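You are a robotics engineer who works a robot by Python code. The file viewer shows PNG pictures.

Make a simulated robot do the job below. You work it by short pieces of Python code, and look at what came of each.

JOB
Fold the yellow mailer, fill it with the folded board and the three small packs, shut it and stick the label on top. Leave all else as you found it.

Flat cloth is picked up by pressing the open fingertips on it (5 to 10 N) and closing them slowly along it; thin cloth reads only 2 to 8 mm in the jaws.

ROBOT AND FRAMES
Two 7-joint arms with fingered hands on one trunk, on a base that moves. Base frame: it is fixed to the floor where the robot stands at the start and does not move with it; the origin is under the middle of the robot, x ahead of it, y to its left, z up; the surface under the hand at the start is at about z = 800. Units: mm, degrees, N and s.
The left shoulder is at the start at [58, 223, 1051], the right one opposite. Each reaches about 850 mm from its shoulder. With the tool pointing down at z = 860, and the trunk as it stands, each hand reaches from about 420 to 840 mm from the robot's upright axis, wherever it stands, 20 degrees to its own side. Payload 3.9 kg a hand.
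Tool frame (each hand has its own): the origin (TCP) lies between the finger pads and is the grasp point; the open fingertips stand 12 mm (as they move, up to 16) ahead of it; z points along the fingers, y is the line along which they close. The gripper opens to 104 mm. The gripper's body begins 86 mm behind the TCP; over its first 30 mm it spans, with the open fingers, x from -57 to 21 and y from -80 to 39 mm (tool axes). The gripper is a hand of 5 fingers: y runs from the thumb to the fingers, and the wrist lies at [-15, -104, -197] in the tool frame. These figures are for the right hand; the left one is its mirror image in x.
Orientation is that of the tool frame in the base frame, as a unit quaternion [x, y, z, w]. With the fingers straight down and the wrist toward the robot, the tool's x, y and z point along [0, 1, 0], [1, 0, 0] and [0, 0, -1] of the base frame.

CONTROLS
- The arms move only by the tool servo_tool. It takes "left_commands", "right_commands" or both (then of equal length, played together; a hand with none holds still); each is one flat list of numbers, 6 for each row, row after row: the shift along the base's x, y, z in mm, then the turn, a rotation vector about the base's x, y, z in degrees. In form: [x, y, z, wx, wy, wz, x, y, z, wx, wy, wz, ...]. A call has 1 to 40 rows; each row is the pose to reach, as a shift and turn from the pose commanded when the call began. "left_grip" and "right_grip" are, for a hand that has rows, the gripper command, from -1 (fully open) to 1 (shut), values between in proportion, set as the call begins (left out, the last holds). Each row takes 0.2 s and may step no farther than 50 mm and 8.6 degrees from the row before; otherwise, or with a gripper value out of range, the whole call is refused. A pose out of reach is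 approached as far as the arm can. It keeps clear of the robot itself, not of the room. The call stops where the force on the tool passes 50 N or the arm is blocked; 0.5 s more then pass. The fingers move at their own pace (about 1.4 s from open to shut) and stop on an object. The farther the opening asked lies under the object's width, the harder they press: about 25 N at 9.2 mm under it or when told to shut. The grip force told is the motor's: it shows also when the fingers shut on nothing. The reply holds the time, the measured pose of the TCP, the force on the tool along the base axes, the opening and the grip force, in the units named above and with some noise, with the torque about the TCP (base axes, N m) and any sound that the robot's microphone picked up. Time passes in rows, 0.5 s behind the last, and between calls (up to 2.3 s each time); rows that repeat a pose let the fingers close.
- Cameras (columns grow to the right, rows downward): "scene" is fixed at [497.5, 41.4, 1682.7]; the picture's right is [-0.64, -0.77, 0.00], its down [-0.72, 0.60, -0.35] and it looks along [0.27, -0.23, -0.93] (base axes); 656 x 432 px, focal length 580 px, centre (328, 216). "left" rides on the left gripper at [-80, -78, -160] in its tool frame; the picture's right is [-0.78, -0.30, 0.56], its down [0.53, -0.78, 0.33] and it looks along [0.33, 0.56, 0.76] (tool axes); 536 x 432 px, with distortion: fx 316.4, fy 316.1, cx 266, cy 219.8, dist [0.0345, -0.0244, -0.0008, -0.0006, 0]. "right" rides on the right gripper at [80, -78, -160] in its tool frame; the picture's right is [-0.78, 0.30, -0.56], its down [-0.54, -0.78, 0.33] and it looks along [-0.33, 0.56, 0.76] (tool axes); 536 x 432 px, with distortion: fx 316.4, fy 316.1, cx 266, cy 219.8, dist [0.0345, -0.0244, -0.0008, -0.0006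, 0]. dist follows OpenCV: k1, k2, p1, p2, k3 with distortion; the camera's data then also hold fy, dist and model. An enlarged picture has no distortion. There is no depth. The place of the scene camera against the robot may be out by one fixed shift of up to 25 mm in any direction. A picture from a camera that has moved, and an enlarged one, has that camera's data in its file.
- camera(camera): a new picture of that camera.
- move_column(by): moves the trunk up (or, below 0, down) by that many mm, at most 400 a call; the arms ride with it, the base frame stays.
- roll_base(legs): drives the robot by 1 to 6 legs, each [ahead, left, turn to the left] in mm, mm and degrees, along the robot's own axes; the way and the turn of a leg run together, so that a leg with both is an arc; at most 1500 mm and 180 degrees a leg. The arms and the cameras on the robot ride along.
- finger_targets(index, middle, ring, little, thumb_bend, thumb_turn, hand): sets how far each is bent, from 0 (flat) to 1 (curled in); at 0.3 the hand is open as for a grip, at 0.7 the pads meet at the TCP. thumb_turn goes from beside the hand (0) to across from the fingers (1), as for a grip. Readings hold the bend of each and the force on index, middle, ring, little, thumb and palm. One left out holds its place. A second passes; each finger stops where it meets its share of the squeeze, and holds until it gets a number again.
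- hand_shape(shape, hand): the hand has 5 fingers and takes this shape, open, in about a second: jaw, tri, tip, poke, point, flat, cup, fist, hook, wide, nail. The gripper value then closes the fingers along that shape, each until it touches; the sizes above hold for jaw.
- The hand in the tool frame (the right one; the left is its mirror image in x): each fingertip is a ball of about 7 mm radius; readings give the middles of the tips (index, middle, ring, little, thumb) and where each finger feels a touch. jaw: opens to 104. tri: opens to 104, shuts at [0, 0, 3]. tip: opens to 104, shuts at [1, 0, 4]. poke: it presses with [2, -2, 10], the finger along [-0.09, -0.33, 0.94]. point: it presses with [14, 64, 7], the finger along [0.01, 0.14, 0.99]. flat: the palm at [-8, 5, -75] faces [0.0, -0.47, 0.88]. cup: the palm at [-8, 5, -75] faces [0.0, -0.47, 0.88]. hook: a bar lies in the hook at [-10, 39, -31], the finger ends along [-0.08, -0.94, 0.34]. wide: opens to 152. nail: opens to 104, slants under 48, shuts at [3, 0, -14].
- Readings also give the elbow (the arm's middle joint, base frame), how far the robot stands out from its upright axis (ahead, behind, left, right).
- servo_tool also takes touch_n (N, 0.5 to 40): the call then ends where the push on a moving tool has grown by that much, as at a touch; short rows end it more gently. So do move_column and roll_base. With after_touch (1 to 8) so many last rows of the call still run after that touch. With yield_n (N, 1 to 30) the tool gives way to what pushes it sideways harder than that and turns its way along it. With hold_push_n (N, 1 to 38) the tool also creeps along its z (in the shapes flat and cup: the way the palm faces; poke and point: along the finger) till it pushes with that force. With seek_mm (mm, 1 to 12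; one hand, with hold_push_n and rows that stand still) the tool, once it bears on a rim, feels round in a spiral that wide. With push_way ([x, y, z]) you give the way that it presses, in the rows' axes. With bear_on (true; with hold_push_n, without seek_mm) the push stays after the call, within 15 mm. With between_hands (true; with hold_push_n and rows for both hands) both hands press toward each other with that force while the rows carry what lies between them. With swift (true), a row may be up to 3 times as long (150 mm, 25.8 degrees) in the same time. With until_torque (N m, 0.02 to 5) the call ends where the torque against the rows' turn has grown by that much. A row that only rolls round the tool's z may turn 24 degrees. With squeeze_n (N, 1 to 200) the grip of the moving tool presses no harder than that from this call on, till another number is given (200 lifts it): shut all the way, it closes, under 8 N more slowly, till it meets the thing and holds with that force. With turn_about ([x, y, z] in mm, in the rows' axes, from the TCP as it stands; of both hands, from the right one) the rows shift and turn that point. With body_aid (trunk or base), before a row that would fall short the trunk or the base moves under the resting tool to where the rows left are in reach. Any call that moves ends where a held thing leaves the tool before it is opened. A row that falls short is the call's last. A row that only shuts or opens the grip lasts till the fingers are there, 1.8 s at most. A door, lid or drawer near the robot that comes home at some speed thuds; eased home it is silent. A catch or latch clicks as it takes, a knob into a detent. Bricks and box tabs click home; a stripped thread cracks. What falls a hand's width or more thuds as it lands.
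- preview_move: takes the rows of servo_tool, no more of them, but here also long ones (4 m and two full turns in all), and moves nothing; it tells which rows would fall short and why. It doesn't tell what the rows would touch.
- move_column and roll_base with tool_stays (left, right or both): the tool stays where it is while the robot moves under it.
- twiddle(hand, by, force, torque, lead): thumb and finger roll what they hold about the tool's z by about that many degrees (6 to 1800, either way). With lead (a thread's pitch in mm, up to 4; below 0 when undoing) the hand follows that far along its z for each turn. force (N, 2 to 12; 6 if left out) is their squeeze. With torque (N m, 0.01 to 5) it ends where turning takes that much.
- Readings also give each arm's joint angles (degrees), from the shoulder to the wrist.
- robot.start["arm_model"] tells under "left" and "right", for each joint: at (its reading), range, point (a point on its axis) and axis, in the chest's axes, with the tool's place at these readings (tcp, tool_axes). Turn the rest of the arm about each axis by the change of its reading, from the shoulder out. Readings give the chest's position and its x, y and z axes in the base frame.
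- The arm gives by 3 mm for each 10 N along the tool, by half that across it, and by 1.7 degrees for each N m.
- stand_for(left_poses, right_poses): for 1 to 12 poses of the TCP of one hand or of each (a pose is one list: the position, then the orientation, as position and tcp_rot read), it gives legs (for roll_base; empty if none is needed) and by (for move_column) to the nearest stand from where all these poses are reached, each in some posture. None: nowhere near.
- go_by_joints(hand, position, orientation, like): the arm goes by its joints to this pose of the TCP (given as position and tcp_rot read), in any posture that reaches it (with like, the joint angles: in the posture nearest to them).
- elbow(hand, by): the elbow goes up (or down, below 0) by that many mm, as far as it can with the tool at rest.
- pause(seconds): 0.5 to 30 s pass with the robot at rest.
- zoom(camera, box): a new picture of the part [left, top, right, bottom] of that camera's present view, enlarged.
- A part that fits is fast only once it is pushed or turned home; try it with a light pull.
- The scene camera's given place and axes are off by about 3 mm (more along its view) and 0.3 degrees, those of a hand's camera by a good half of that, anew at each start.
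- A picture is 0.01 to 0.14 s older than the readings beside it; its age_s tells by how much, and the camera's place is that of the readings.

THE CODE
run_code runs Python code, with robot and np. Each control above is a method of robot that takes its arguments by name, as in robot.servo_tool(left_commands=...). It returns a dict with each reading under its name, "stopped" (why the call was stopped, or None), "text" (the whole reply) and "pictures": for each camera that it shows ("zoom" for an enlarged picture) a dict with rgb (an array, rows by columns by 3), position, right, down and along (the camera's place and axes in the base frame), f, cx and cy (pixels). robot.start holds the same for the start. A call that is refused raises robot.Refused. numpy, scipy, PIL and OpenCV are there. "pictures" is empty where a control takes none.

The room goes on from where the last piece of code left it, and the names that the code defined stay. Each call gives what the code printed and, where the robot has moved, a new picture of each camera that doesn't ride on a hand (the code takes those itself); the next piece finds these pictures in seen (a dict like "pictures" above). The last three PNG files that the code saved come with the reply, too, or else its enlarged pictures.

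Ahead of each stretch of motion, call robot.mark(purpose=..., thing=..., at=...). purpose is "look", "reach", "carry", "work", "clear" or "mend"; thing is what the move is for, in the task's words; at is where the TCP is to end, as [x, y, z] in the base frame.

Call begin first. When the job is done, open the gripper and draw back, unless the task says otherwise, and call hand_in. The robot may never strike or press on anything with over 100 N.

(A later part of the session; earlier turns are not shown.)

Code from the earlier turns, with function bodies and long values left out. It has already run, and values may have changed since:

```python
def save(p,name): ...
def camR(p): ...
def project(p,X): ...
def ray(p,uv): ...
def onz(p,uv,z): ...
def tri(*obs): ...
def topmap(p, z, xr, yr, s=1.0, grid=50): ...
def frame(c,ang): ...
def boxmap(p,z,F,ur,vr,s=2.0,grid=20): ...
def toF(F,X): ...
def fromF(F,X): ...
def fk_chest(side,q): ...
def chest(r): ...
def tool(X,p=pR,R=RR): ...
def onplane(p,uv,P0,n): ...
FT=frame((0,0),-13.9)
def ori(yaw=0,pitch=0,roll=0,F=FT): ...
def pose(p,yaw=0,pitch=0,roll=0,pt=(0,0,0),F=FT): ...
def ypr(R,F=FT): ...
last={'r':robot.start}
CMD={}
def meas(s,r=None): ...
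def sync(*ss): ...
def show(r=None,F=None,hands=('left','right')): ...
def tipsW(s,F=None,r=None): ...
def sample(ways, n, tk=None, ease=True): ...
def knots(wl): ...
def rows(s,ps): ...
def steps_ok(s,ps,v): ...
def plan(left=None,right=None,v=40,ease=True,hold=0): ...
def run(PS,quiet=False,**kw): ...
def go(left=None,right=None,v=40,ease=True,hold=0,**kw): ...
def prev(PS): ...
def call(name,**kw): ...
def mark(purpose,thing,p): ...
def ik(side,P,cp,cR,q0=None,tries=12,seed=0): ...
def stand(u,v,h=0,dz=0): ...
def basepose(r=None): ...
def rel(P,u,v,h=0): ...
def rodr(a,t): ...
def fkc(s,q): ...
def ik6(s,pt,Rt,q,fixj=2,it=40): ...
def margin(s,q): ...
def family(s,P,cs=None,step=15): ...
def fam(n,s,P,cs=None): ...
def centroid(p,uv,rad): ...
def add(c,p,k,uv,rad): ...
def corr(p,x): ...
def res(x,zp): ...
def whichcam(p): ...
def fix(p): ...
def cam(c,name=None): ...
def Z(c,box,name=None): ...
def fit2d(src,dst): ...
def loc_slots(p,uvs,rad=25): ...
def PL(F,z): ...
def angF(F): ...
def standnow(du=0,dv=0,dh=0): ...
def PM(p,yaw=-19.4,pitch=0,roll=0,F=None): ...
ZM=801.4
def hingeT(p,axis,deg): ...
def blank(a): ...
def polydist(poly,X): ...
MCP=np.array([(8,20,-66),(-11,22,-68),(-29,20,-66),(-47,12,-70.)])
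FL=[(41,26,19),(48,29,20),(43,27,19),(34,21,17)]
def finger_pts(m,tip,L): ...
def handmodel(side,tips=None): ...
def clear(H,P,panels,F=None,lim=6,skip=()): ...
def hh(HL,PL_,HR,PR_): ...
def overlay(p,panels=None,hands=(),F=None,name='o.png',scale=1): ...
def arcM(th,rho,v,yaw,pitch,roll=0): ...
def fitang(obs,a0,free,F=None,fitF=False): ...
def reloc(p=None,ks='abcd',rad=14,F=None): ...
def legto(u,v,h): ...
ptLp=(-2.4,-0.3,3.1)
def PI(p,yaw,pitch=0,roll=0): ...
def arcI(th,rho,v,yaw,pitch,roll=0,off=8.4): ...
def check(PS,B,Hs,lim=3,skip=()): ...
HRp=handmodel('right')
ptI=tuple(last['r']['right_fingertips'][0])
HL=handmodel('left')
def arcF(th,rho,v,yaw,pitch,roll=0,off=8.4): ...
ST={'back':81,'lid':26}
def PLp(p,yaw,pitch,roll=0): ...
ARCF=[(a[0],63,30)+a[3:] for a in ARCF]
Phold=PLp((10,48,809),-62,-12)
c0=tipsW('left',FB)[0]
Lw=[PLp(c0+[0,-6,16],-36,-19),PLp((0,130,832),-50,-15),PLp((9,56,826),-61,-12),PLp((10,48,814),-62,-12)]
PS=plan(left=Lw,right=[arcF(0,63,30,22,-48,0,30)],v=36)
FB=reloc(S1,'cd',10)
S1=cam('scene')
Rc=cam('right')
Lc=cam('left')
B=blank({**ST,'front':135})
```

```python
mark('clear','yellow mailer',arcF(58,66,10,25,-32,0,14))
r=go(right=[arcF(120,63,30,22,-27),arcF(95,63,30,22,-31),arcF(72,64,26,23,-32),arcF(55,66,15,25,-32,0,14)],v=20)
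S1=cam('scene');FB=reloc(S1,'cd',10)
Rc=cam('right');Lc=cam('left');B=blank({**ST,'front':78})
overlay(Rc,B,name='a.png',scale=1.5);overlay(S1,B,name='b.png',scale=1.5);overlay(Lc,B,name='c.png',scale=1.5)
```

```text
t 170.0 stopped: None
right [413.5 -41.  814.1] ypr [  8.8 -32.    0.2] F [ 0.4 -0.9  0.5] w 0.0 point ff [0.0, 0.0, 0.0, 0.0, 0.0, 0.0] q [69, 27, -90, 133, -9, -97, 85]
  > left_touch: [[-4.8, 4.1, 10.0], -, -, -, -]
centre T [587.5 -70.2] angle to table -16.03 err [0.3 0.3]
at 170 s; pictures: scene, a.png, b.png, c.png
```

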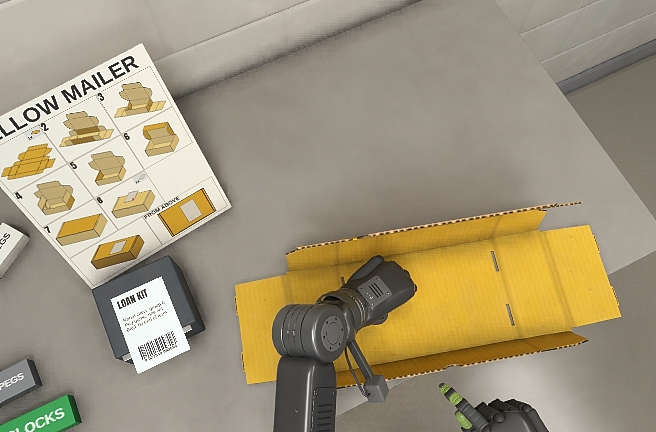

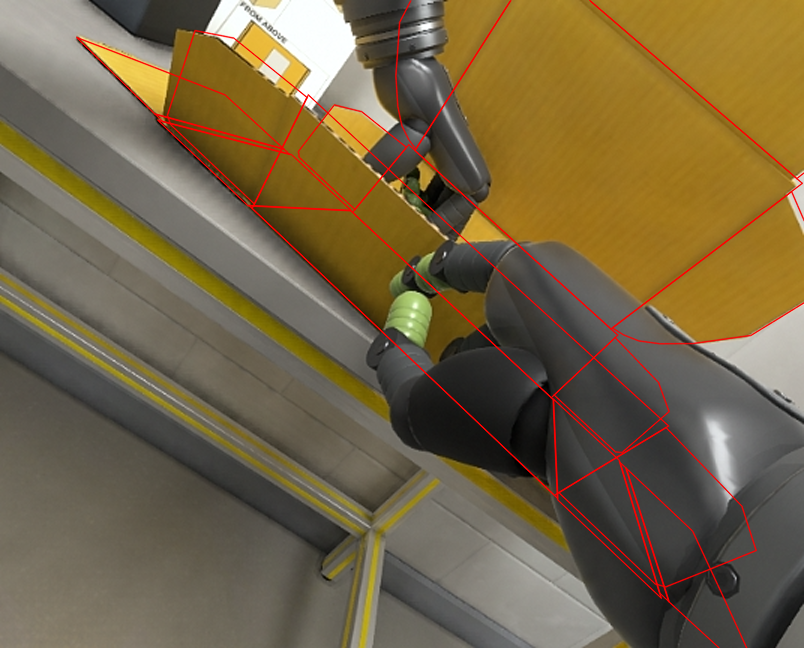

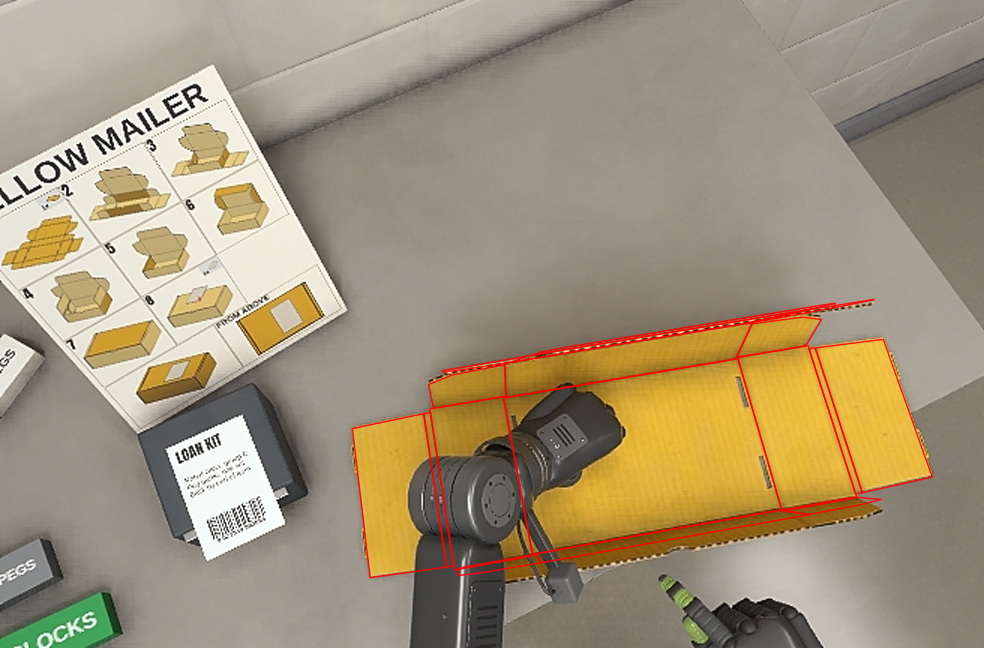

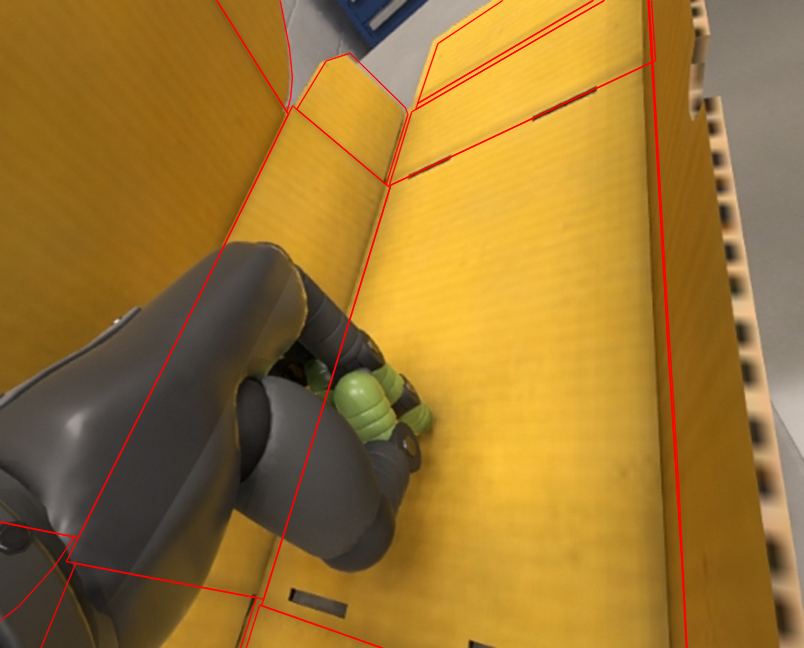

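```python
def handmodel(side,tips=None):
    tips=np.array(tips if tips is not None else last['r'][side+'_fingertips'],float).copy()
    if side=='left': tips[:,0]*=-1
    S=[]
    def cap(n,a,b,ra,rb):
        a=np.array(a,float);b=np.array(b,float);k=max(2,int(np.linalg.norm(b-a)/5)+1)
        for t in np.linspace(0,1,k): S.append((n,a+(b-a)*t,ra+(rb-ra)*t))
    for i,n in enumerate(('index','middle','ring','little')):
        p=finger_pts(MCP[i],tips[i],FL[i]);cap(n+'1',p[0],p[1],10,10);cap(n+'2',p[1],p[2],10,9);cap(n+'3',p[2],p[3],8.5,7)
        cap('palm',MCP[i]+[0,-6,-4],(3-12*i,-48,-112),14,20)
    tb=np.array((8,-30,-96.));d=tips[4]-tb;D=np.linalg.norm(d);e=d/D;o=np.array([0.15,-0.75,0.65]);o=o-e*(o@e);o/=np.linalg.norm(o)
    bow=np.sqrt(max(104**2-D*D,0))*0.42
    tm=tb+d*0.33+o*bow*0.95;ti=tb+d*0.72+o*bow*0.8
    cap('thenar',tb,tm,17,13);cap('thumb1',tm,ti,10,9.5);cap('thumb2',ti,tips[4],9,7)
    cap('wrist',(-15,-55,-132),(-15,-104,-197),32,38);cap('wristjoint',(-15,-104,-197),(-15,-106,-200),54,54)
    cap('cam',(85,-87,-171),(86,-88,-173),20,20);cap('stalk',(-15,-72,-152),(86,-88,-173),8,8)
    N=np.array([s[0] for s in S]);X=np.array([s[1] for s in S]);r=np.array([s[2] for s in S])
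    if side=='left': X[:,0]*=-1
    return N,X,r
HL=handmodel('left');HRp=handmodel('right')
Lc=cam('left');Rc=cam('right')
overlay(Lc,None,[(HL,meas('left')),(HRp,meas('right'))],name='a.png',scale=1.5);overlay(Rc,None,[(HL,meas('left')),(HRp,meas('right'))],name='b.png',scale=1.5)
ST={'back':81,'lid':26,'front':70}
def earpt(wall,sd,th,phi,h,d,off=8.4):
    sg=1 if wall=='back' else -1;sv=1 if sd=='L' else -1
    T=hingeT((81*sg,0),(0,-sg,0),th)@hingeT((0,124.5*sv),(sv,0,0),phi)
    return (T@np.array([sg*(81+h),sv*(124.5+d),ZM-off,1]))[:3]
EF=[(70,0,62,-42,20),(78,20,64,-42,8.4),(80,50,70,-40,8.4),(76,85,80,-38,8.4),(68,115,88,-34,8.4),(62,140,92,-30,8.4),(60,155,95,-28,8.4)]
for th,ph,yaw,pit,off in EF:
    P=PI(earpt('front','R',th,ph,30,58,off),yaw,pit);B=blank({**ST,'front':th,'frontearR':ph});f=family('right',P,step=30)
    print('F',ph,toF(FB,P[0]+P[1]@ptI),max(f)[:2] if f else None,clear(HRp,P,B),hh(HL,CMD['left'],HRp,P))
EB=[(81,0,85,-32,20),(88,20,80,-32,8.4),(90,50,72,-32,8.4),(86,85,62,-30,8.4),(78,115,52,-28,8.4),(72,140,45,-26,8.4),(70,155,42,-25,8.4)]
for th,ph,yaw,pit,off in EB:
    P=PI(earpt('back','R',th,ph,28,60,off),yaw,pit);B=blank({**ST,'back':th,'backearR':ph,'frontearR':72});f=family('right',P,step=30)
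    print('B',ph,toF(FB,P[0]+P[1]@ptI),max(f)[:2] if f else None,clear(HRp,P,B),hh(HL,CMD['left'],HRp,P),clear(HL,CMD['left'],B,skip=('index3',)))
```

```text
F 0 [-110.1 -182.5  822.8] (18, [21, 81, -45, 118, -146, -15, -151]) {} (228, 'index1', 'index3')
F 20 [ -75.6 -181.9  833.2] (28, [8, 65, -15, 111, 136, -23, -78]) {'index2-frontearR': 3, 'index3-frontearR': -1, 'middle1-innerR': 2, 'middle2-innerR': 2, 'ring1-innerR': 1, 'ring2-innerR': 1, 'ring3-innerR': 4} (211, 'index1', 'index3')
F 50 [ -47.8 -168.2  837.7] (43, [21, 56, -15, 101, 120, -40, -66]) {'index3-frontearR': -1} (188, 'index1', 'index3')
F 85 [ -32.9 -137.9  844.3] (53, [34, 44, -15, 89, 111, -60, -64]) {'index3-frontearR': 0} (155, 'index1', 'index3')
F 115 [ -40.2 -107.6  850.2] (43, [42, 37, -15, 85, 103, -72, -62]) {'index3-frontearR': 0} (129, 'index1', 'index3')
F 140 [-56.5 -85.5 848.4] (44, [57, 49, -45, 86, 120, -59, -65]) {'index3-frontearR': 0} (116, 'index1', 'index3')
F 155 [-68.2 -75.5 843.4] (47, [58, 47, -45, 86, 117, -62, -64]) {'index3-frontearR': 0} (115, 'index1', 'index3')
B 0 [ 105.1 -184.5  825.9] None {} (214, 'index1', 'index3') {}
B 20 [  69.4 -183.8  829.8] (37, [55, 36, -15, 55, 102, -78, -75]) {'index2-backearR': 1, 'index3-backearR': 1} (201, 'index1', 'index3') {}
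B 50 [  40.4 -169.5  829.4] (53, [42, 42, -15, 78, 102, -62, -61]) {'index2-backearR': 5, 'index3-backearR': 0} (182, 'index1', 'index3') {}
B 85 [  24.1 -138.1  833.5] (48, [49, 59, -45, 96, 103, -31, -40]) {'index3-backearR': 0} (149, 'index1', 'index3') {}
B 115 [  30.2 -106.8  840.8] (39, [95, 62, -105, 105, 37, -11, 49]) {'index3-backearR': 0, 'thumb1-frontearR': 1, 'thumb2-frontearR': 0} (118, 'index1', 'index3') {}
B 140 [ 46.9 -83.9 841.9] (38, [96, 57, -105, 106, 25, -22, 67]) {'index3-backearR': 0, 'palm-frontearR': 3, 'thenar-frontearR': -5, 'thumb1-frontearR': -7} (99, 'index1', 'index3') {}
B 155 [ 59.6 -73.7 839. ] (40, [97, 53, -105, 104, 24, -27, 70]) {'index3-backearR': 0, 'palm-frontearR': -1, 'thenar-frontearR': -9, 'thumb1-frontearR': -3} (94, 'index1', 'index3') {}
at 170 s; pictures: a.png, b.png
```

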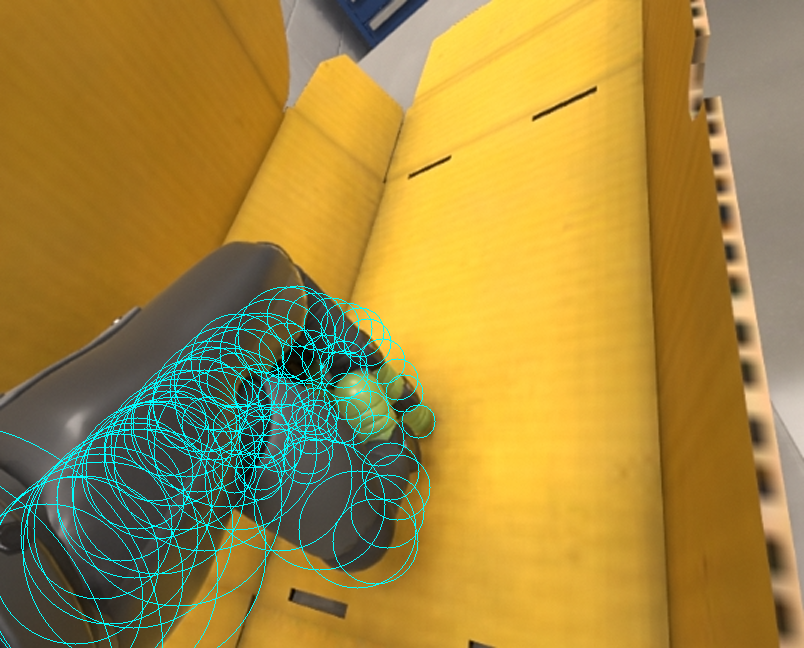

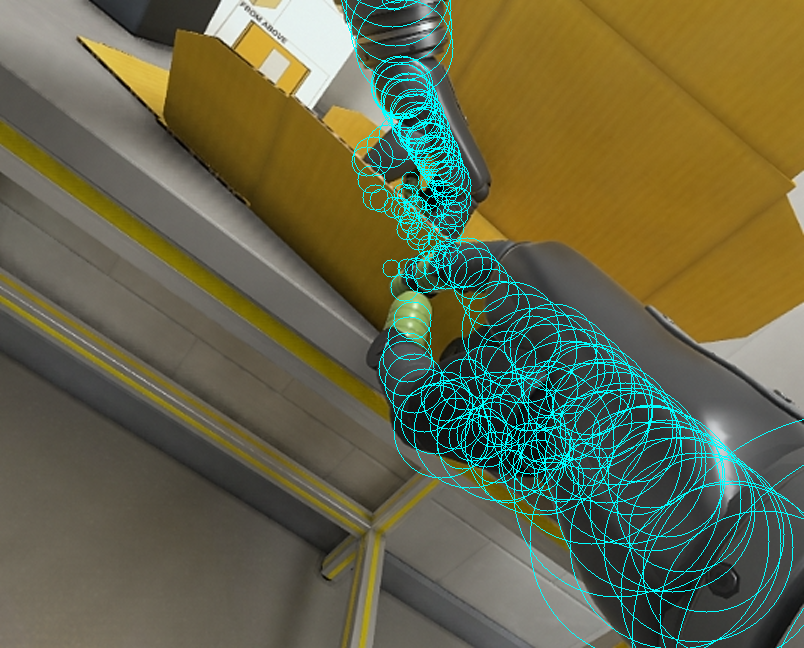

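```python
MCP=np.array([(9,22,-74),(-11,24,-76),(-29,22,-74),(-47,12,-78.)]);FL=[(45,26,19),(52,29,20),(47,27,19),(38,21,17)]
import inspect
def handmodel(side,tips=None):
    tips=np.array(tips if tips is not None else last['r'][side+'_fingertips'],float).copy()
    if side=='left': tips[:,0]*=-1
    S=[]
    def cap(n,a,b,ra,rb):
        a=np.array(a,float);b=np.array(b,float);k=max(2,int(np.linalg.norm(b-a)/5)+1)
        for t in np.linspace(0,1,k): S.append((n,a+(b-a)*t,ra+(rb-ra)*t))
    for i,n in enumerate(('index','middle','ring','little')):
        p=finger_pts(MCP[i],tips[i],FL[i]);cap(n+'1',p[0],p[1],10,10);cap(n+'2',p[1],p[2],10,9);cap(n+'3',p[2],p[3],8.5,7)
        cap('palm',np.array([6-16*i,MCP[i][1]-6,MCP[i][2]-8]),(0-11*i,-42,-122),16,21)
    tb=np.array((8,-30,-96.));d=tips[4]-tb;D=np.linalg.norm(d);e=d/D;o=np.array([0.15,-0.75,0.65]);o=o-e*(o@e);o/=np.linalg.norm(o)
    bow=np.sqrt(max(104**2-D*D,0))*0.40
    tm=tb+d*0.33+o*bow*0.95;ti=tb+d*0.72+o*bow*0.8
    cap('thenar',tb,tm,17,13);cap('thumb1',tm,ti,10,9.5);cap('thumb2',ti,tips[4],9,7)
    cap('wrist',(-15,-55,-132),(-15,-104,-197),32,38);cap('wristjoint',(-15,-104,-197),(-15,-106,-200),54,54)
    cap('cam',(85,-87,-171),(86,-88,-173),20,20);cap('stalk',(-15,-72,-152),(86,-88,-173),8,8)
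    N=np.array([s[0] for s in S]);X=np.array([s[1] for s in S]);r=np.array([s[2] for s in S])
    if side=='left': X[:,0]*=-1
    return N,X,r
HL=handmodel('left');HRp=handmodel('right')
overlay(Lc,None,[(HL,meas('left')),(HRp,meas('right'))],name='a.png',scale=1.5);overlay(Rc,None,[(HL,meas('left')),(HRp,meas('right'))],name='b.png',scale=1.5)
def mind(H,P,B,skip=(),other=None):
    N,X,r=H;k=~np.isin(N,skip);Wb=X[k]@P[1].T+P[0];W=toF(FB,Wb);r=r[k]
    d=min((polydist(poly,W)-r).min() for poly in B.values())
    T=toF(FT,Wb);dt=(np.hypot(np.maximum(497.5-T[:,0],0),np.maximum(np.maximum(T[:,2]-800,745-T[:,2]),0))-r).min()
    return min(d,dt)
def ikq(s,P,cs,q3s=(-105,-75,-45)):
    cp,cR=cs;pt=cR.T@(P[0]-cp);Rt=cR.T@P[1];out=[]
    for q3 in q3s:
        q,ok=ik6(s,pt,Rt,[70-q3*0.2,20,q3,90,20,-80,50],it=25)
        if ok:
            q=(q+180)%360-180
            if q[5]>0: q[4]=(q[4]+360)%360-180;q[5]*=-1;q[6]=(q[6]+360)%360-180
            out.append((min(margin(s,q),abs(q[5])-5,q[3]-20),np.round(q).astype(int).tolist()))
    return max(out) if out else (-50,None)
def search(s,H,mk,B,cs,yaws,pits,rolls=(0,),skip=('index3',),want=7,top=3):
    res=[]
    for y in yaws:
        for p in pits:
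            for ro in rolls:
                P=mk(y,p,ro);d=mind(H,P,B,skip)
                if d>1: m,q=ikq(s,P,cs);res.append((round(min(d,want)*3+min(m,25)),(y,p,ro),int(d),int(m)))
    return sorted(res,reverse=True)[:top]
cs=stand(12,-55,0)
for th,ph,yaw,pit,off in EF[::1]:
    B=blank({**ST,'front':th,'frontearR':ph});c=earpt('front','R',th,ph,32,58,off)
    print('F',ph,search('right',HRp,lambda y,p,r:PI(c,y,p,r),B,cs,range(45,111,15),(-35,-20,-5),(0,),skip=('index3','index2'),top=6))
for th,ph,yaw,pit,off in EB:
    B=blank({**ST,'back':th,'backearR':ph,'frontearR':72});c=earpt('back','R',th,ph,30,60,off)
    print('B',ph,search('right',HRp,lambda y,p,r:PI(c,y,p,r),B,cs,range(30,106,15),(-35,-20,-5),(0,),skip=('index3','index2'),top=6))
```

```text
F 0 [(27, (60, -20, 0), 6, 6), (27, (60, -35, 0), 12, 6), (24, (90, -35, 0), 2, 15), (24, (75, -20, 0), 2, 17), (22, (45, -35, 0), 18, 0), (20, (75, -35, 0), 7, 0)]
F 20 [(37, (90, -35, 0), 5, 19), (36, (75, -20, 0), 4, 24), (35, (105, -35, 0), 3, 25), (33, (60, -20, 0), 7, 12), (32, (75, -35, 0), 9, 11), (26, (45, -35, 0), 17, 4)]
F 50 [(46, (105, -35, 0), 12, 28), (46, (90, -20, 0), 9, 42), (46, (90, -35, 0), 16, 24), (46, (75, -20, 0), 12, 29), (44, (105, -20, 0), 6, 38), (43, (75, -35, 0), 19, 22)]
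F 85 [(46, (105, -5, 0), 8, 43), (46, (105, -20, 0), 16, 37), (46, (105, -35, 0), 24, 32), (46, (90, -5, 0), 9, 44), (46, (90, -20, 0), 18, 45), (46, (90, -35, 0), 25, 30)]
F 115 [(46, (105, -5, 0), 14, 45), (46, (105, -20, 0), 24, 39), (46, (105, -35, 0), 31, 34), (46, (90, -5, 0), 15, 42), (46, (90, -20, 0), 23, 43), (46, (90, -35, 0), 31, 36)]
F 140 [(46, (105, -5, 0), 22, 47), (46, (105, -20, 0), 29, 42), (46, (105, -35, 0), 29, 37), (46, (90, -5, 0), 21, 39), (46, (90, -20, 0), 26, 39), (46, (90, -35, 0), 25, 40)]
F 155 [(46, (105, -5, 0), 24, 49), (46, (105, -20, 0), 27, 43), (46, (105, -35, 0), 24, 38), (46, (90, -5, 0), 22, 37), (46, (90, -20, 0), 20, 37), (46, (90, -35, 0), 16, 38)]
B 0 [(46, (90, -5, 0), 7, 35), (46, (90, -20, 0), 8, 31), (43, (90, -35, 0), 10, 22), (43, (75, -35, 0), 5, 31), (39, (75, -5, 0), 4, 53), (35, (75, -20, 0), 3, 53)]
B 20 [(46, (90, -20, 0), 8, 40), (46, (90, -35, 0), 12, 31), (46, (75, -35, 0), 8, 29), (43, (105, -5, 0), 6, 30), (42, (105, -20, 0), 11, 20), (39, (90, -5, 0), 4, 45)]
B 50 [(46, (105, -5, 0), 8, 35), (46, (105, -20, 0), 17, 28), (46, (105, -35, 0), 12, 24), (46, (90, -5, 0), 8, 48), (46, (90, -20, 0), 15, 45), (46, (90, -35, 0), 11, 30)]
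B 85 [(46, (105, -20, 0), 17, 30), (46, (105, -35, 0), 15, 30), (46, (90, -20, 0), 18, 48), (46, (90, -35, 0), 15, 32), (46, (75, -5, 0), 8, 46), (46, (75, -20, 0), 18, 44)]
B 115 [(46, (105, -35, 0), 11, 32), (46, (90, -35, 0), 22, 37), (46, (75, -20, 0), 21, 46), (46, (75, -35, 0), 22, 31), (46, (60, -5, 0), 12, 37), (46, (60, -20, 0), 12, 33)]
B 140 [(46, (90, -35, 0), 7, 39), (46, (75, -35, 0), 23, 33), (46, (60, -5, 0), 15, 42), (46, (60, -20, 0), 19, 37), (46, (45, -5, 0), 8, 34), (46, (30, -5, 0), 9, 28)]
B 155 [(46, (75, -35, 0), 8, 34), (46, (60, -5, 0), 7, 46), (46, (60, -20, 0), 18, 41), (46, (45, -5, 0), 19, 37), (46, (30, -5, 0), 20, 32), (41, (60, -35, 0), 15, 19)]
at 170 s; pictures: a.png, b.png
```

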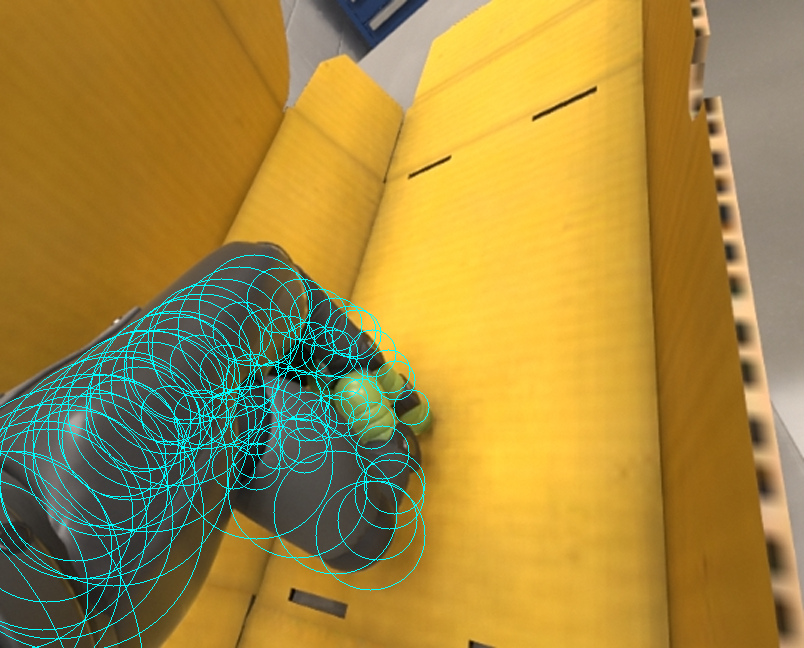

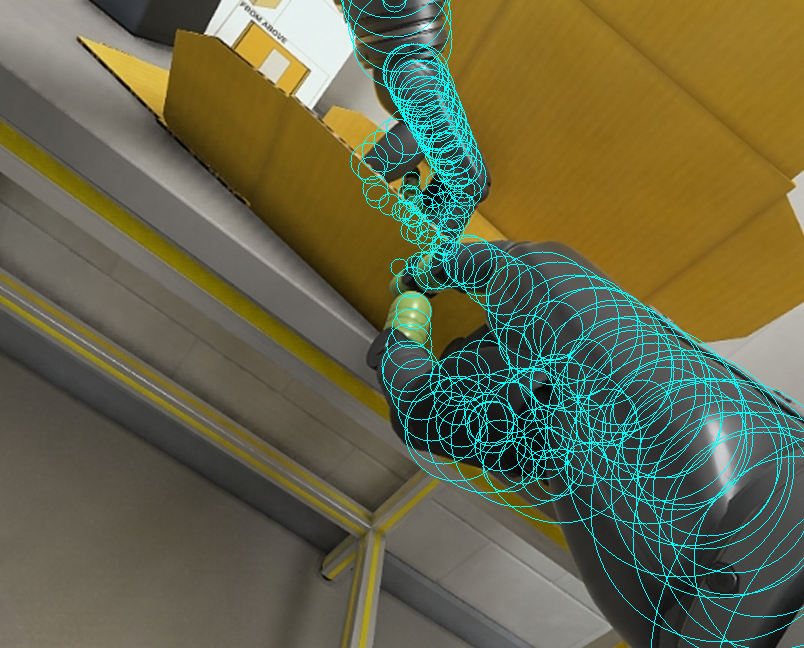

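```python
EF=[(70,0,66,-24,22),(78,20,72,-24,8.4),(80,50,78,-22,8.4),(76,85,85,-20,8.4),(68,115,90,-18,8.4),(62,138,92,-16,8.4)]
PE=[PI(earpt('front','R',th,ph,32,57,off),yaw,pit) for th,ph,yaw,pit,off in EF]
Rw=[PI((-138,-30,872),30,-14),PI((-132,-120,875),48,-6),PI((-130,-176,850),63,-16),PE[0]]
PS=plan(right=Rw,v=38);nb=check(PS,blank(ST),{'left':HL,'right':HRp});pr=prev(PS)
pr2=prev({'right':PS['right']+PE})
if 'every row is in reach' in pr2['text'] and nb==0:
    mark('reach','yellow mailer',PE[0]);run(PS)
    mark('work','yellow mailer',PE[-1])
    r=go(right=PE[1:],v=15,hold=2)
    S1=cam('scene');Rc=cam('right');Lc=cam('left');B=blank({**ST,'front':62,'frontearR':138})
    overlay(Rc,B,name='a.png',scale=1.5);overlay(S1,B,name='b.png',scale=1.5);overlay(Lc,B,name='c.png',scale=1.5)
```

```text
13 rows: every row is in reach
right fingertips at the last pose, as now bent (base frame): [[365.0, -310.0, 824.0], [309.0, -380.0, 849.0], [314.0, -395.0, 853.0], [320.0, -406.0, 856.0], [331.0, -330.0, 836.0]]
19 rows: every row is in reach
right fingertips at the last pose, as now bent (base frame): [[461.0, -257.0, 851.0], [443.0, -341.0, 888.0], [454.0, -351.0, 892.0], [464.0, -358.0, 895.0], [439.0, -288.0, 868.0]]
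t 173.3 stopped: None
right [ 404.3 -266.9  797.3] ypr [ 49.4 -23.8   0.1] F [-0.3  0.8  0.1] w 0.0 point ff [0.0, 0.0, 0.1, 0.1, 0.0, 0.0] q [58, 84, -69, 122, 109, -17, -37]
  > left_touch: [[-5.6, 6.1, 11.0], -, -, -, -]
t 177.5 stopped: None
right [ 508.  -199.8  835.1] ypr [ 75.6 -16.    0.1] F [-0.3 -0.4  0.5] w 0.0 point ff [0.7, 0.1, 0.1, 0.1, 0.1, 0.1] q [78, 53, -68, 89, 118, -57, -54]
  > left_mean force: [1.47, 4.73, 18.59]
  > left_touch: [[-3.6, 7.1, 11.2], -, -, -, -]
  > right_mean force: [-0.21, -0.44, 0.13]
  > right_touch: [[18.9, 68.3, 6.4], -, -, -, -]
at 177 s; pictures: scene, a.png, b.png, c.png
```

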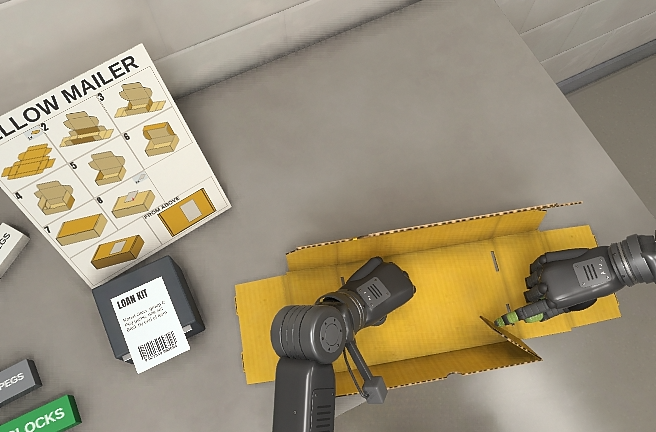

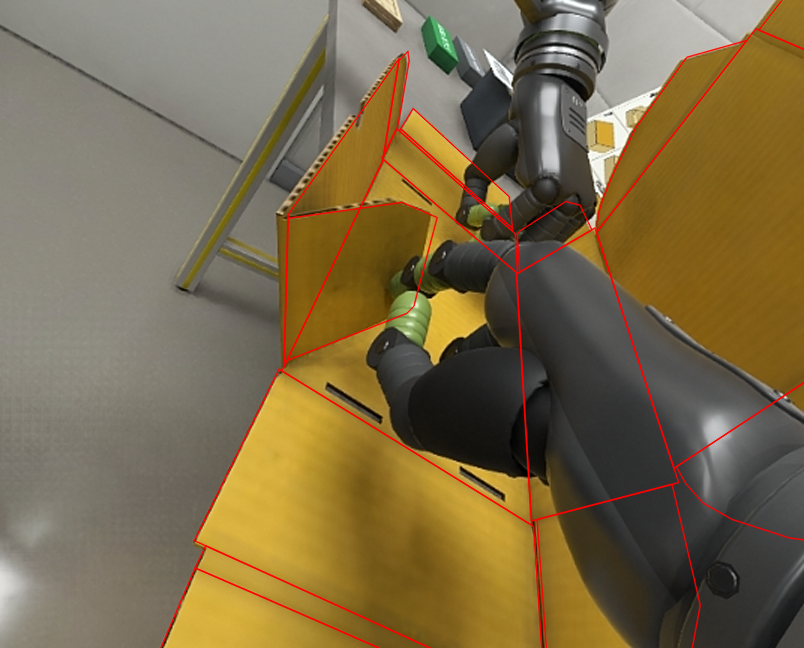

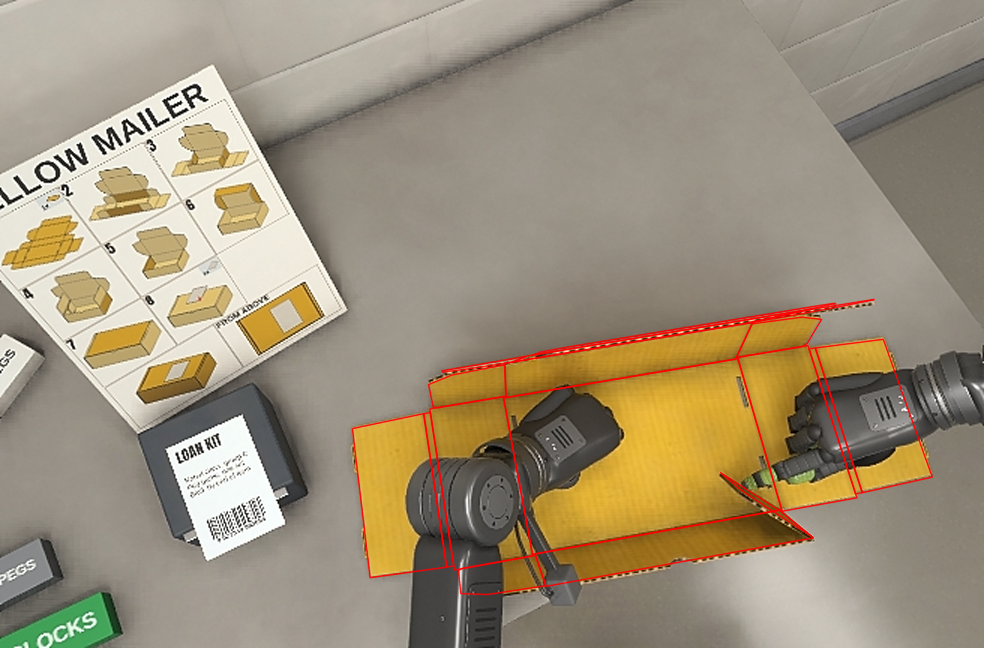

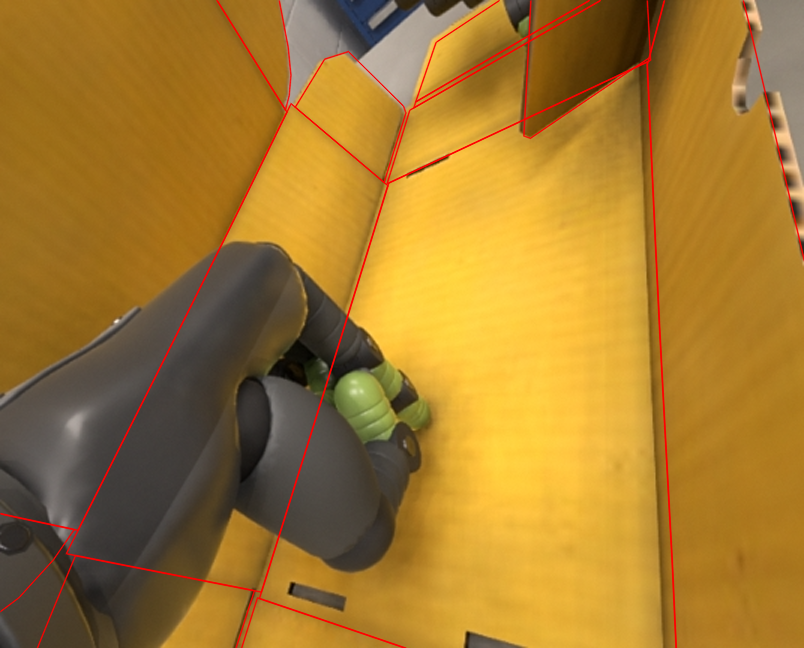

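```python
Zitems1=Z('right',[225,0,375,120],'a.png')
r=go(right=[PI(earpt('front','R',60,152,31,57),94,-16),PI(earpt('front','R',58,165,30,57),96,-16)],v=10,hold=3)
Rc=cam('right');S1=cam('scene');B=blank({**ST,'front':58,'frontearR':163});overlay(S1,B,name='b.png',scale=1.5)
mark('clear','yellow mailer',PI((-35,-190,850),88,-18))
r=go(right=[PI(earpt('front','R',63,138,32,57),92,-16),PI(earpt('front','R',67,105,32,57),90,-17),PI(earpt('front','R',70,75,33,58),88,-18),PI((-35,-196,850),86,-18)],v=24)
S1=cam('scene');Zs=Z('scene',[460,180,640,380]);overlay(Zs,blank({**ST,'front':69,'frontearR':85}),name='c.png',scale=1.5)
```

```text
t 178.9 stopped: None
right [ 496.2 -176.5  822.1] ypr [ 79.4 -16.2   0.2] F [-0.4 -0.7  0.6] w 0.0 point ff [0.5, 0.0, 0.0, 0.1, 0.0, 0.0] q [77, 51, -69, 90, 117, -57, -55]
  > left_mean force: [1.69, 5.15, 18.61]
  > left_touch: [[-4.4, 6.3, 11.3], -, -, -, -]
  > right_mean force: [0.02, -0.24, 0.26]
  > right_touch: [[18.8, 68.6, 5.2], -, -, -, -]
t 181.0 stopped: None
right [ 492.3 -308.7  831.1] ypr [ 70.  -17.8   0. ] F [ 0.6  0.1 -0.6] w 96.2 point ff [0.0, 0.1, 0.0, 0.0, 0.0, 0.1] q [71, 66, -62, 87, 126, -60, -64]
  > left_touch: [[-4.2, 6.8, 10.4], -, -, -, -]
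at 181 s; pictures: scene, a.png, b.png, c.png
```

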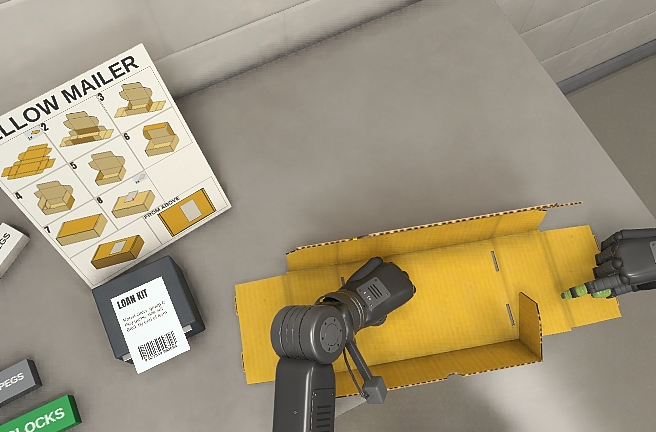

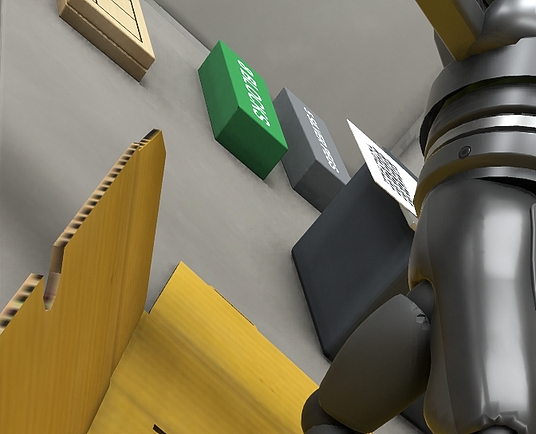

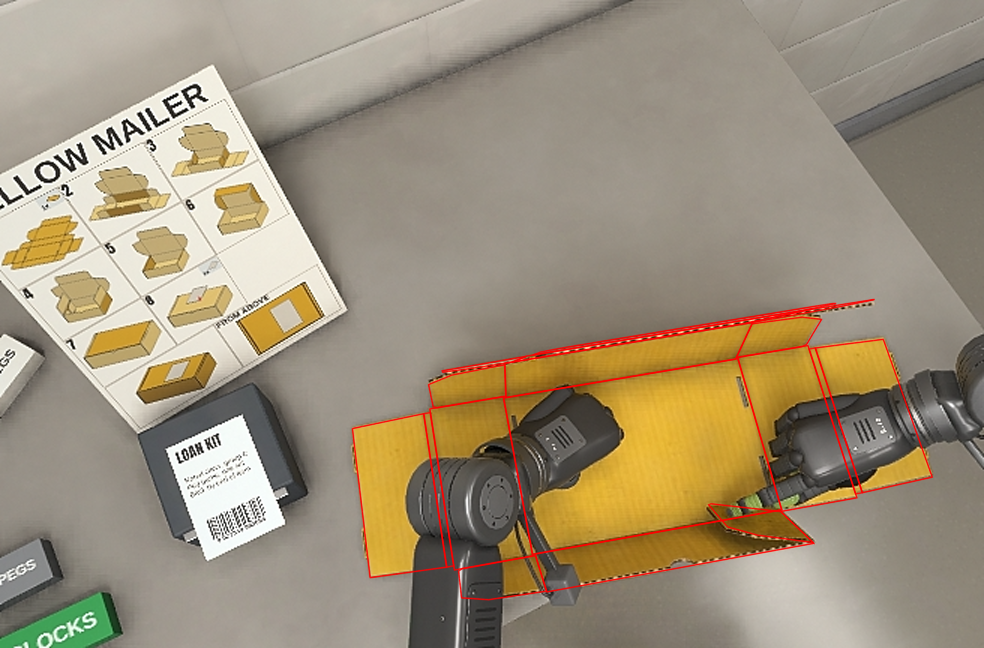

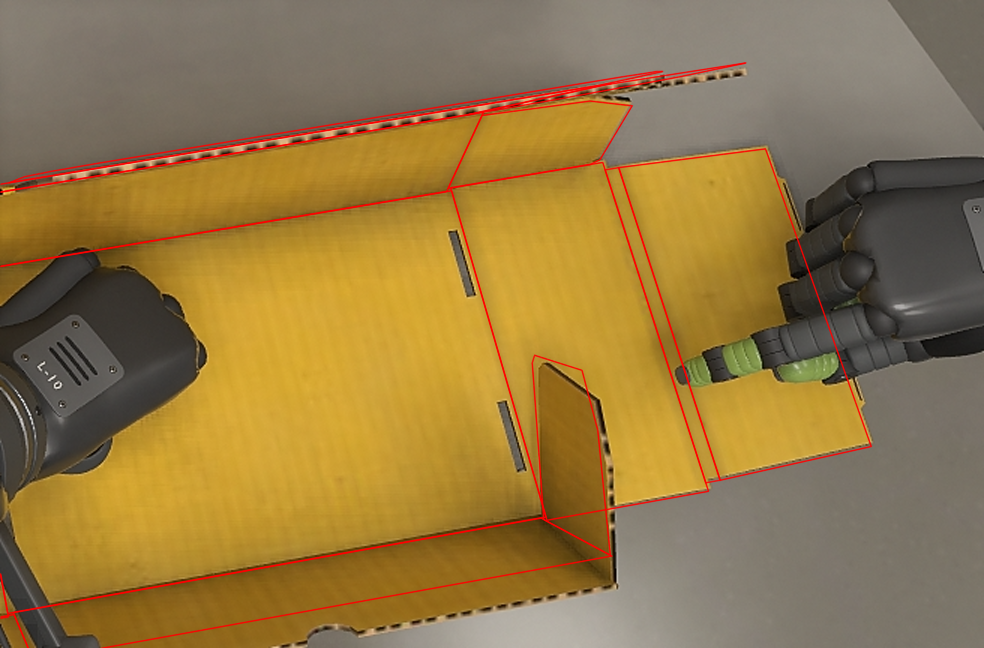

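```python
ST={'back':81,'lid':27,'front':56,'frontearR':86}
mark('reach','yellow mailer',PI((103,-184,826),88,-24))
r=call('roll_base',legs=[legto(12,-55,0)],tool_stays='left');sync('right');show();print(toF(FT,basepose()[0]))
S1=cam('scene');FB=reloc(S1,'cd',10);print(tipsW('right',FB)[0])
EB=[(81,0,90,-24,19),(88,20,88,-24,8.4),(90,50,82,-23,8.4),(86,85,74,-22,8.4),(80,115,66,-21,8.4),(76,140,60,-20,8.4),(74,162,56,-20,8.4)]
PE=[PI(earpt('back','R',th,ph,24,58,off),yaw,pit) for th,ph,yaw,pit,off in EB]
for e,P in zip(EB,PE):
    B=blank({**ST,'back':e[0],'backearR':e[1]});print(e[1],toF(FB,P[0]+P[1]@ptI),clear(HRp,P,B),hh(HL,meas('left'),HRp,P))
Rw=[PI((70,-220,838),88,-22),PI((102,-214,826),90,-24),PE[0]]
PS=plan(right=Rw,v=30);nb=check(PS,blank(ST),{'left':HL,'right':HRp});pr2=prev({'right':PS['right']+PE})
```

```text
t 183.2 stopped: None
left [609.1 -21.3 812.7] ypr [-78.2 -12.4   0.5] F [ 0.1  5.5 16.9] w 0.4 poke ff [17.5, 0.0, 0.0, 0.1, 0.1, 0.1] q [73, 25, -55, 74, 92, -66, -44]
right [ 544.6 -339.7  830.9] ypr [ 69.2 -17.8   0. ] F [-0.4 -0.3 -0.7] w 96.2 point ff [0.0, 0.0, 0.0, 0.1, 0.0, 0.0] q [71, 66, -62, 87, 126, -59, -64]
  > left_touch: [[-3.7, 7.5, 11.8], -, -, -, -]
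[ 13.3 -58.1   0. ]
centre T [588.4 -70.6] angle to table -16.04 err [0.3 0.3]
[  23.9 -210.7  850.4]
0 [ 103.5 -182.5  822.1] {'index1-backearR': 6, 'index2-backearR': 6} (213, 'middle1', 'index3')
20 [  69.9 -181.9  825.8] {'index2-backearR': 1, 'index3-backearR': 0} (203, 'middle1', 'index3')
50 [  42.  -168.2  825.4] {'index2-backearR': 4, 'index3-backearR': 0} (184, 'index1', 'index3')
85 [  25.8 -137.9  829.3] {'index2-backearR': 5, 'index3-backearR': 0} (152, 'index1', 'index3')
115 [  29.9 -107.6  834.8] {'index2-backearR': 5, 'index3-backearR': 0} (122, 'index1', 'index3')
140 [ 44.4 -85.5 835.3] {'index3-backearR': -1} (104, 'index1', 'index3')
162 [ 62.7 -71.9 831.6] {'index3-backearR': -1} (95, 'middle1', 'index3')
13 rows: every row is in reach
right fingertips at the last pose, as now bent (base frame): [[573.0, -304.0, 832.0], [508.0, -362.0, 863.0], [510.0, -378.0, 867.0], [514.0, -389.0, 871.0], [537.0, -317.0, 847.0]]
at 183 s; pictures: scene
```

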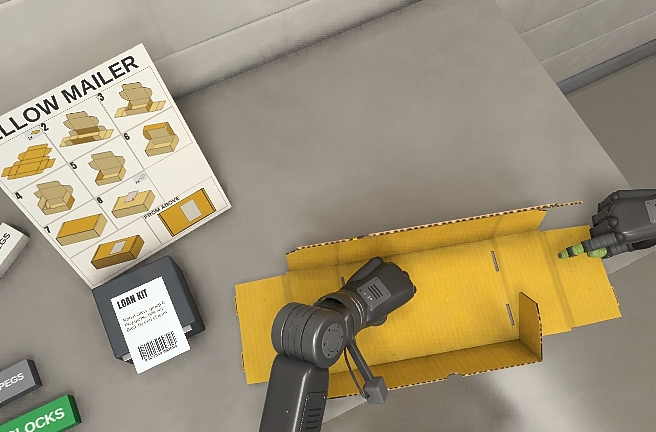

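```python
run(PS,quiet=True)
mark('work','yellow mailer',PE[-1])
r=go(right=PE[1:],v=15,hold=3)
S1=cam('scene');Rc=cam('right');Lc=cam('left');B=blank({**ST,'back':74,'backearR':160})
overlay(Rc,B,name='a.png',scale=1.5);overlay(S1,B,name='b.png',scale=1.5);overlay(Lc,B,name='c.png',scale=1.5)
```

```text
t 189.3 stopped: None
right [ 593.2 -205.   813.2] ypr [ 39.8 -20.    0.2] F [-0.4  0.   0.1] w 96.2 point ff [0.5, 0.0, 0.1, 0.0, 0.0, 0.0] q [76, 55, -76, 105, 63, -32, 16]
  > left_mean force: [0.51, 4.21, 17.69]
  > left_touch: [[-4.2, 7.1, 9.8], -, -, -, -]
  > right_mean force: [-0.24, 0.17, 0.0]
  > right_touch: [[9.9, 68.8, 5.2], -, -, -, -]
at 189 s; pictures: scene, a.png, b.png, c.png
```

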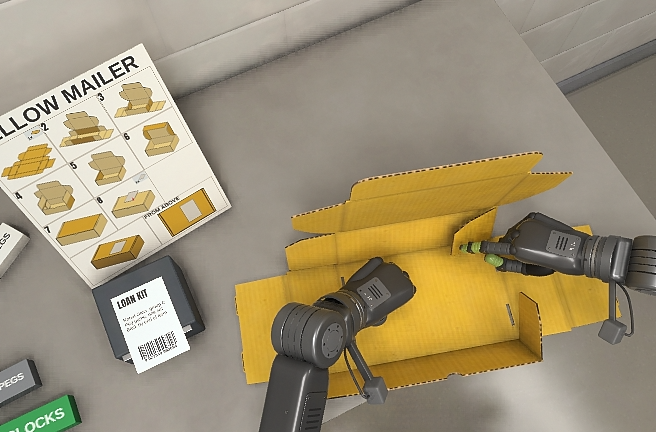

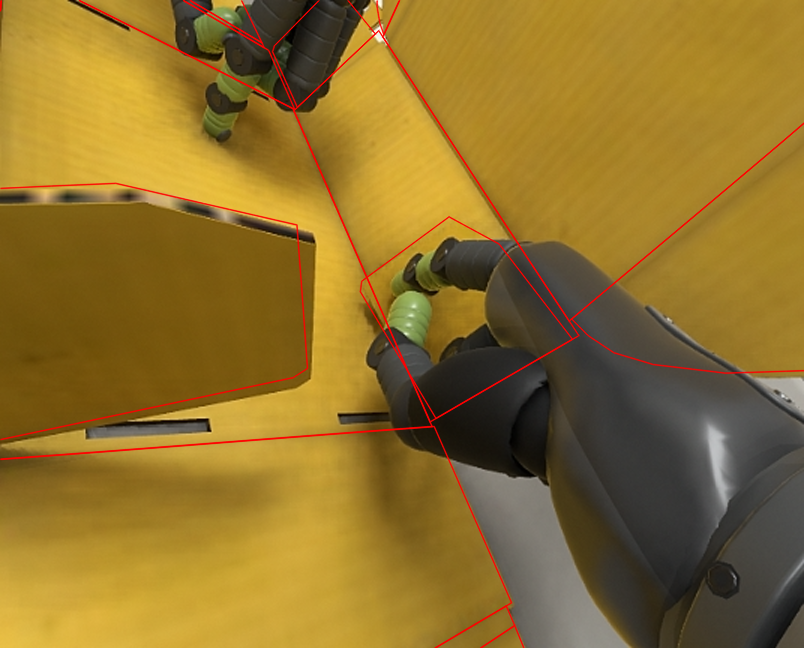

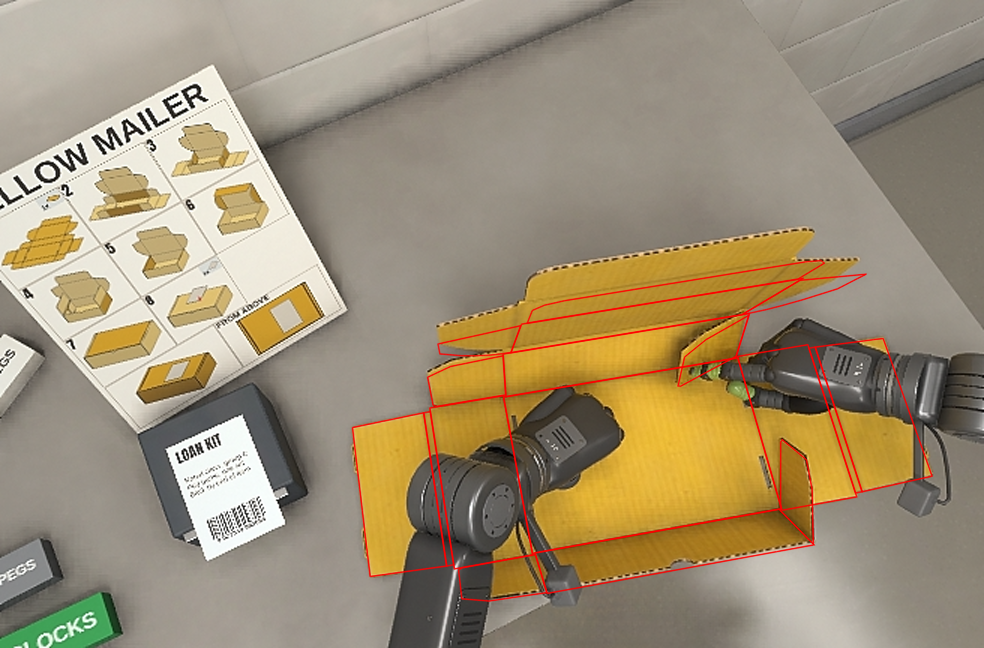

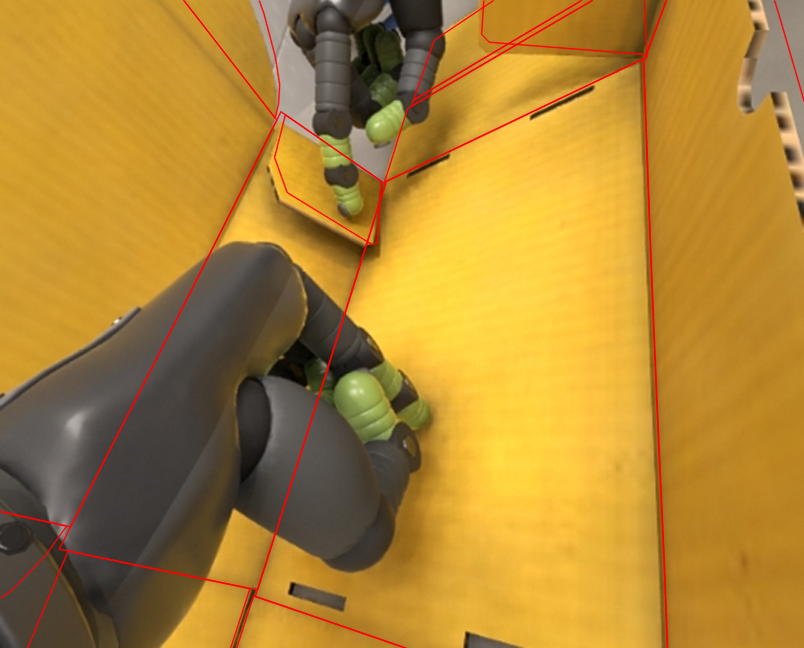

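```python
Pout=PI((10,-215,848),80,-22)
mark('clear','yellow mailer',Pout)
r=go(right=[PI(earpt('back','R',74,138,25,58),60,-20),PI(earpt('back','R',76,108,25,58),67,-21),PI(earpt('back','R',78,78,26,58),75,-22),Pout],v=24)
S1=cam('scene');FB=reloc(S1,'cd',10);Zs=Z('scene',[440,160,630,380],'a.png');Lc=cam('left','b.png');Rc=cam('right','c.png')
```

```text
t 191.8 stopped: None
right [ 526.  -338.4  826. ] ypr [ 64. -22.  -0.] F [-0.5  0.4  0.5] w 96.2 point ff [0.0, 0.0, 0.1, 0.0, 0.0, 0.0] q [67, 72, -64, 95, 131, -48, -65]
  > left_touch: [[-4.5, 7.3, 11.0], -, -, -, -]
centre T [589.5 -71. ] angle to table -16.0 err [0.4 0.4]
at 192 s; pictures: scene, a.png, b.png, c.png
```

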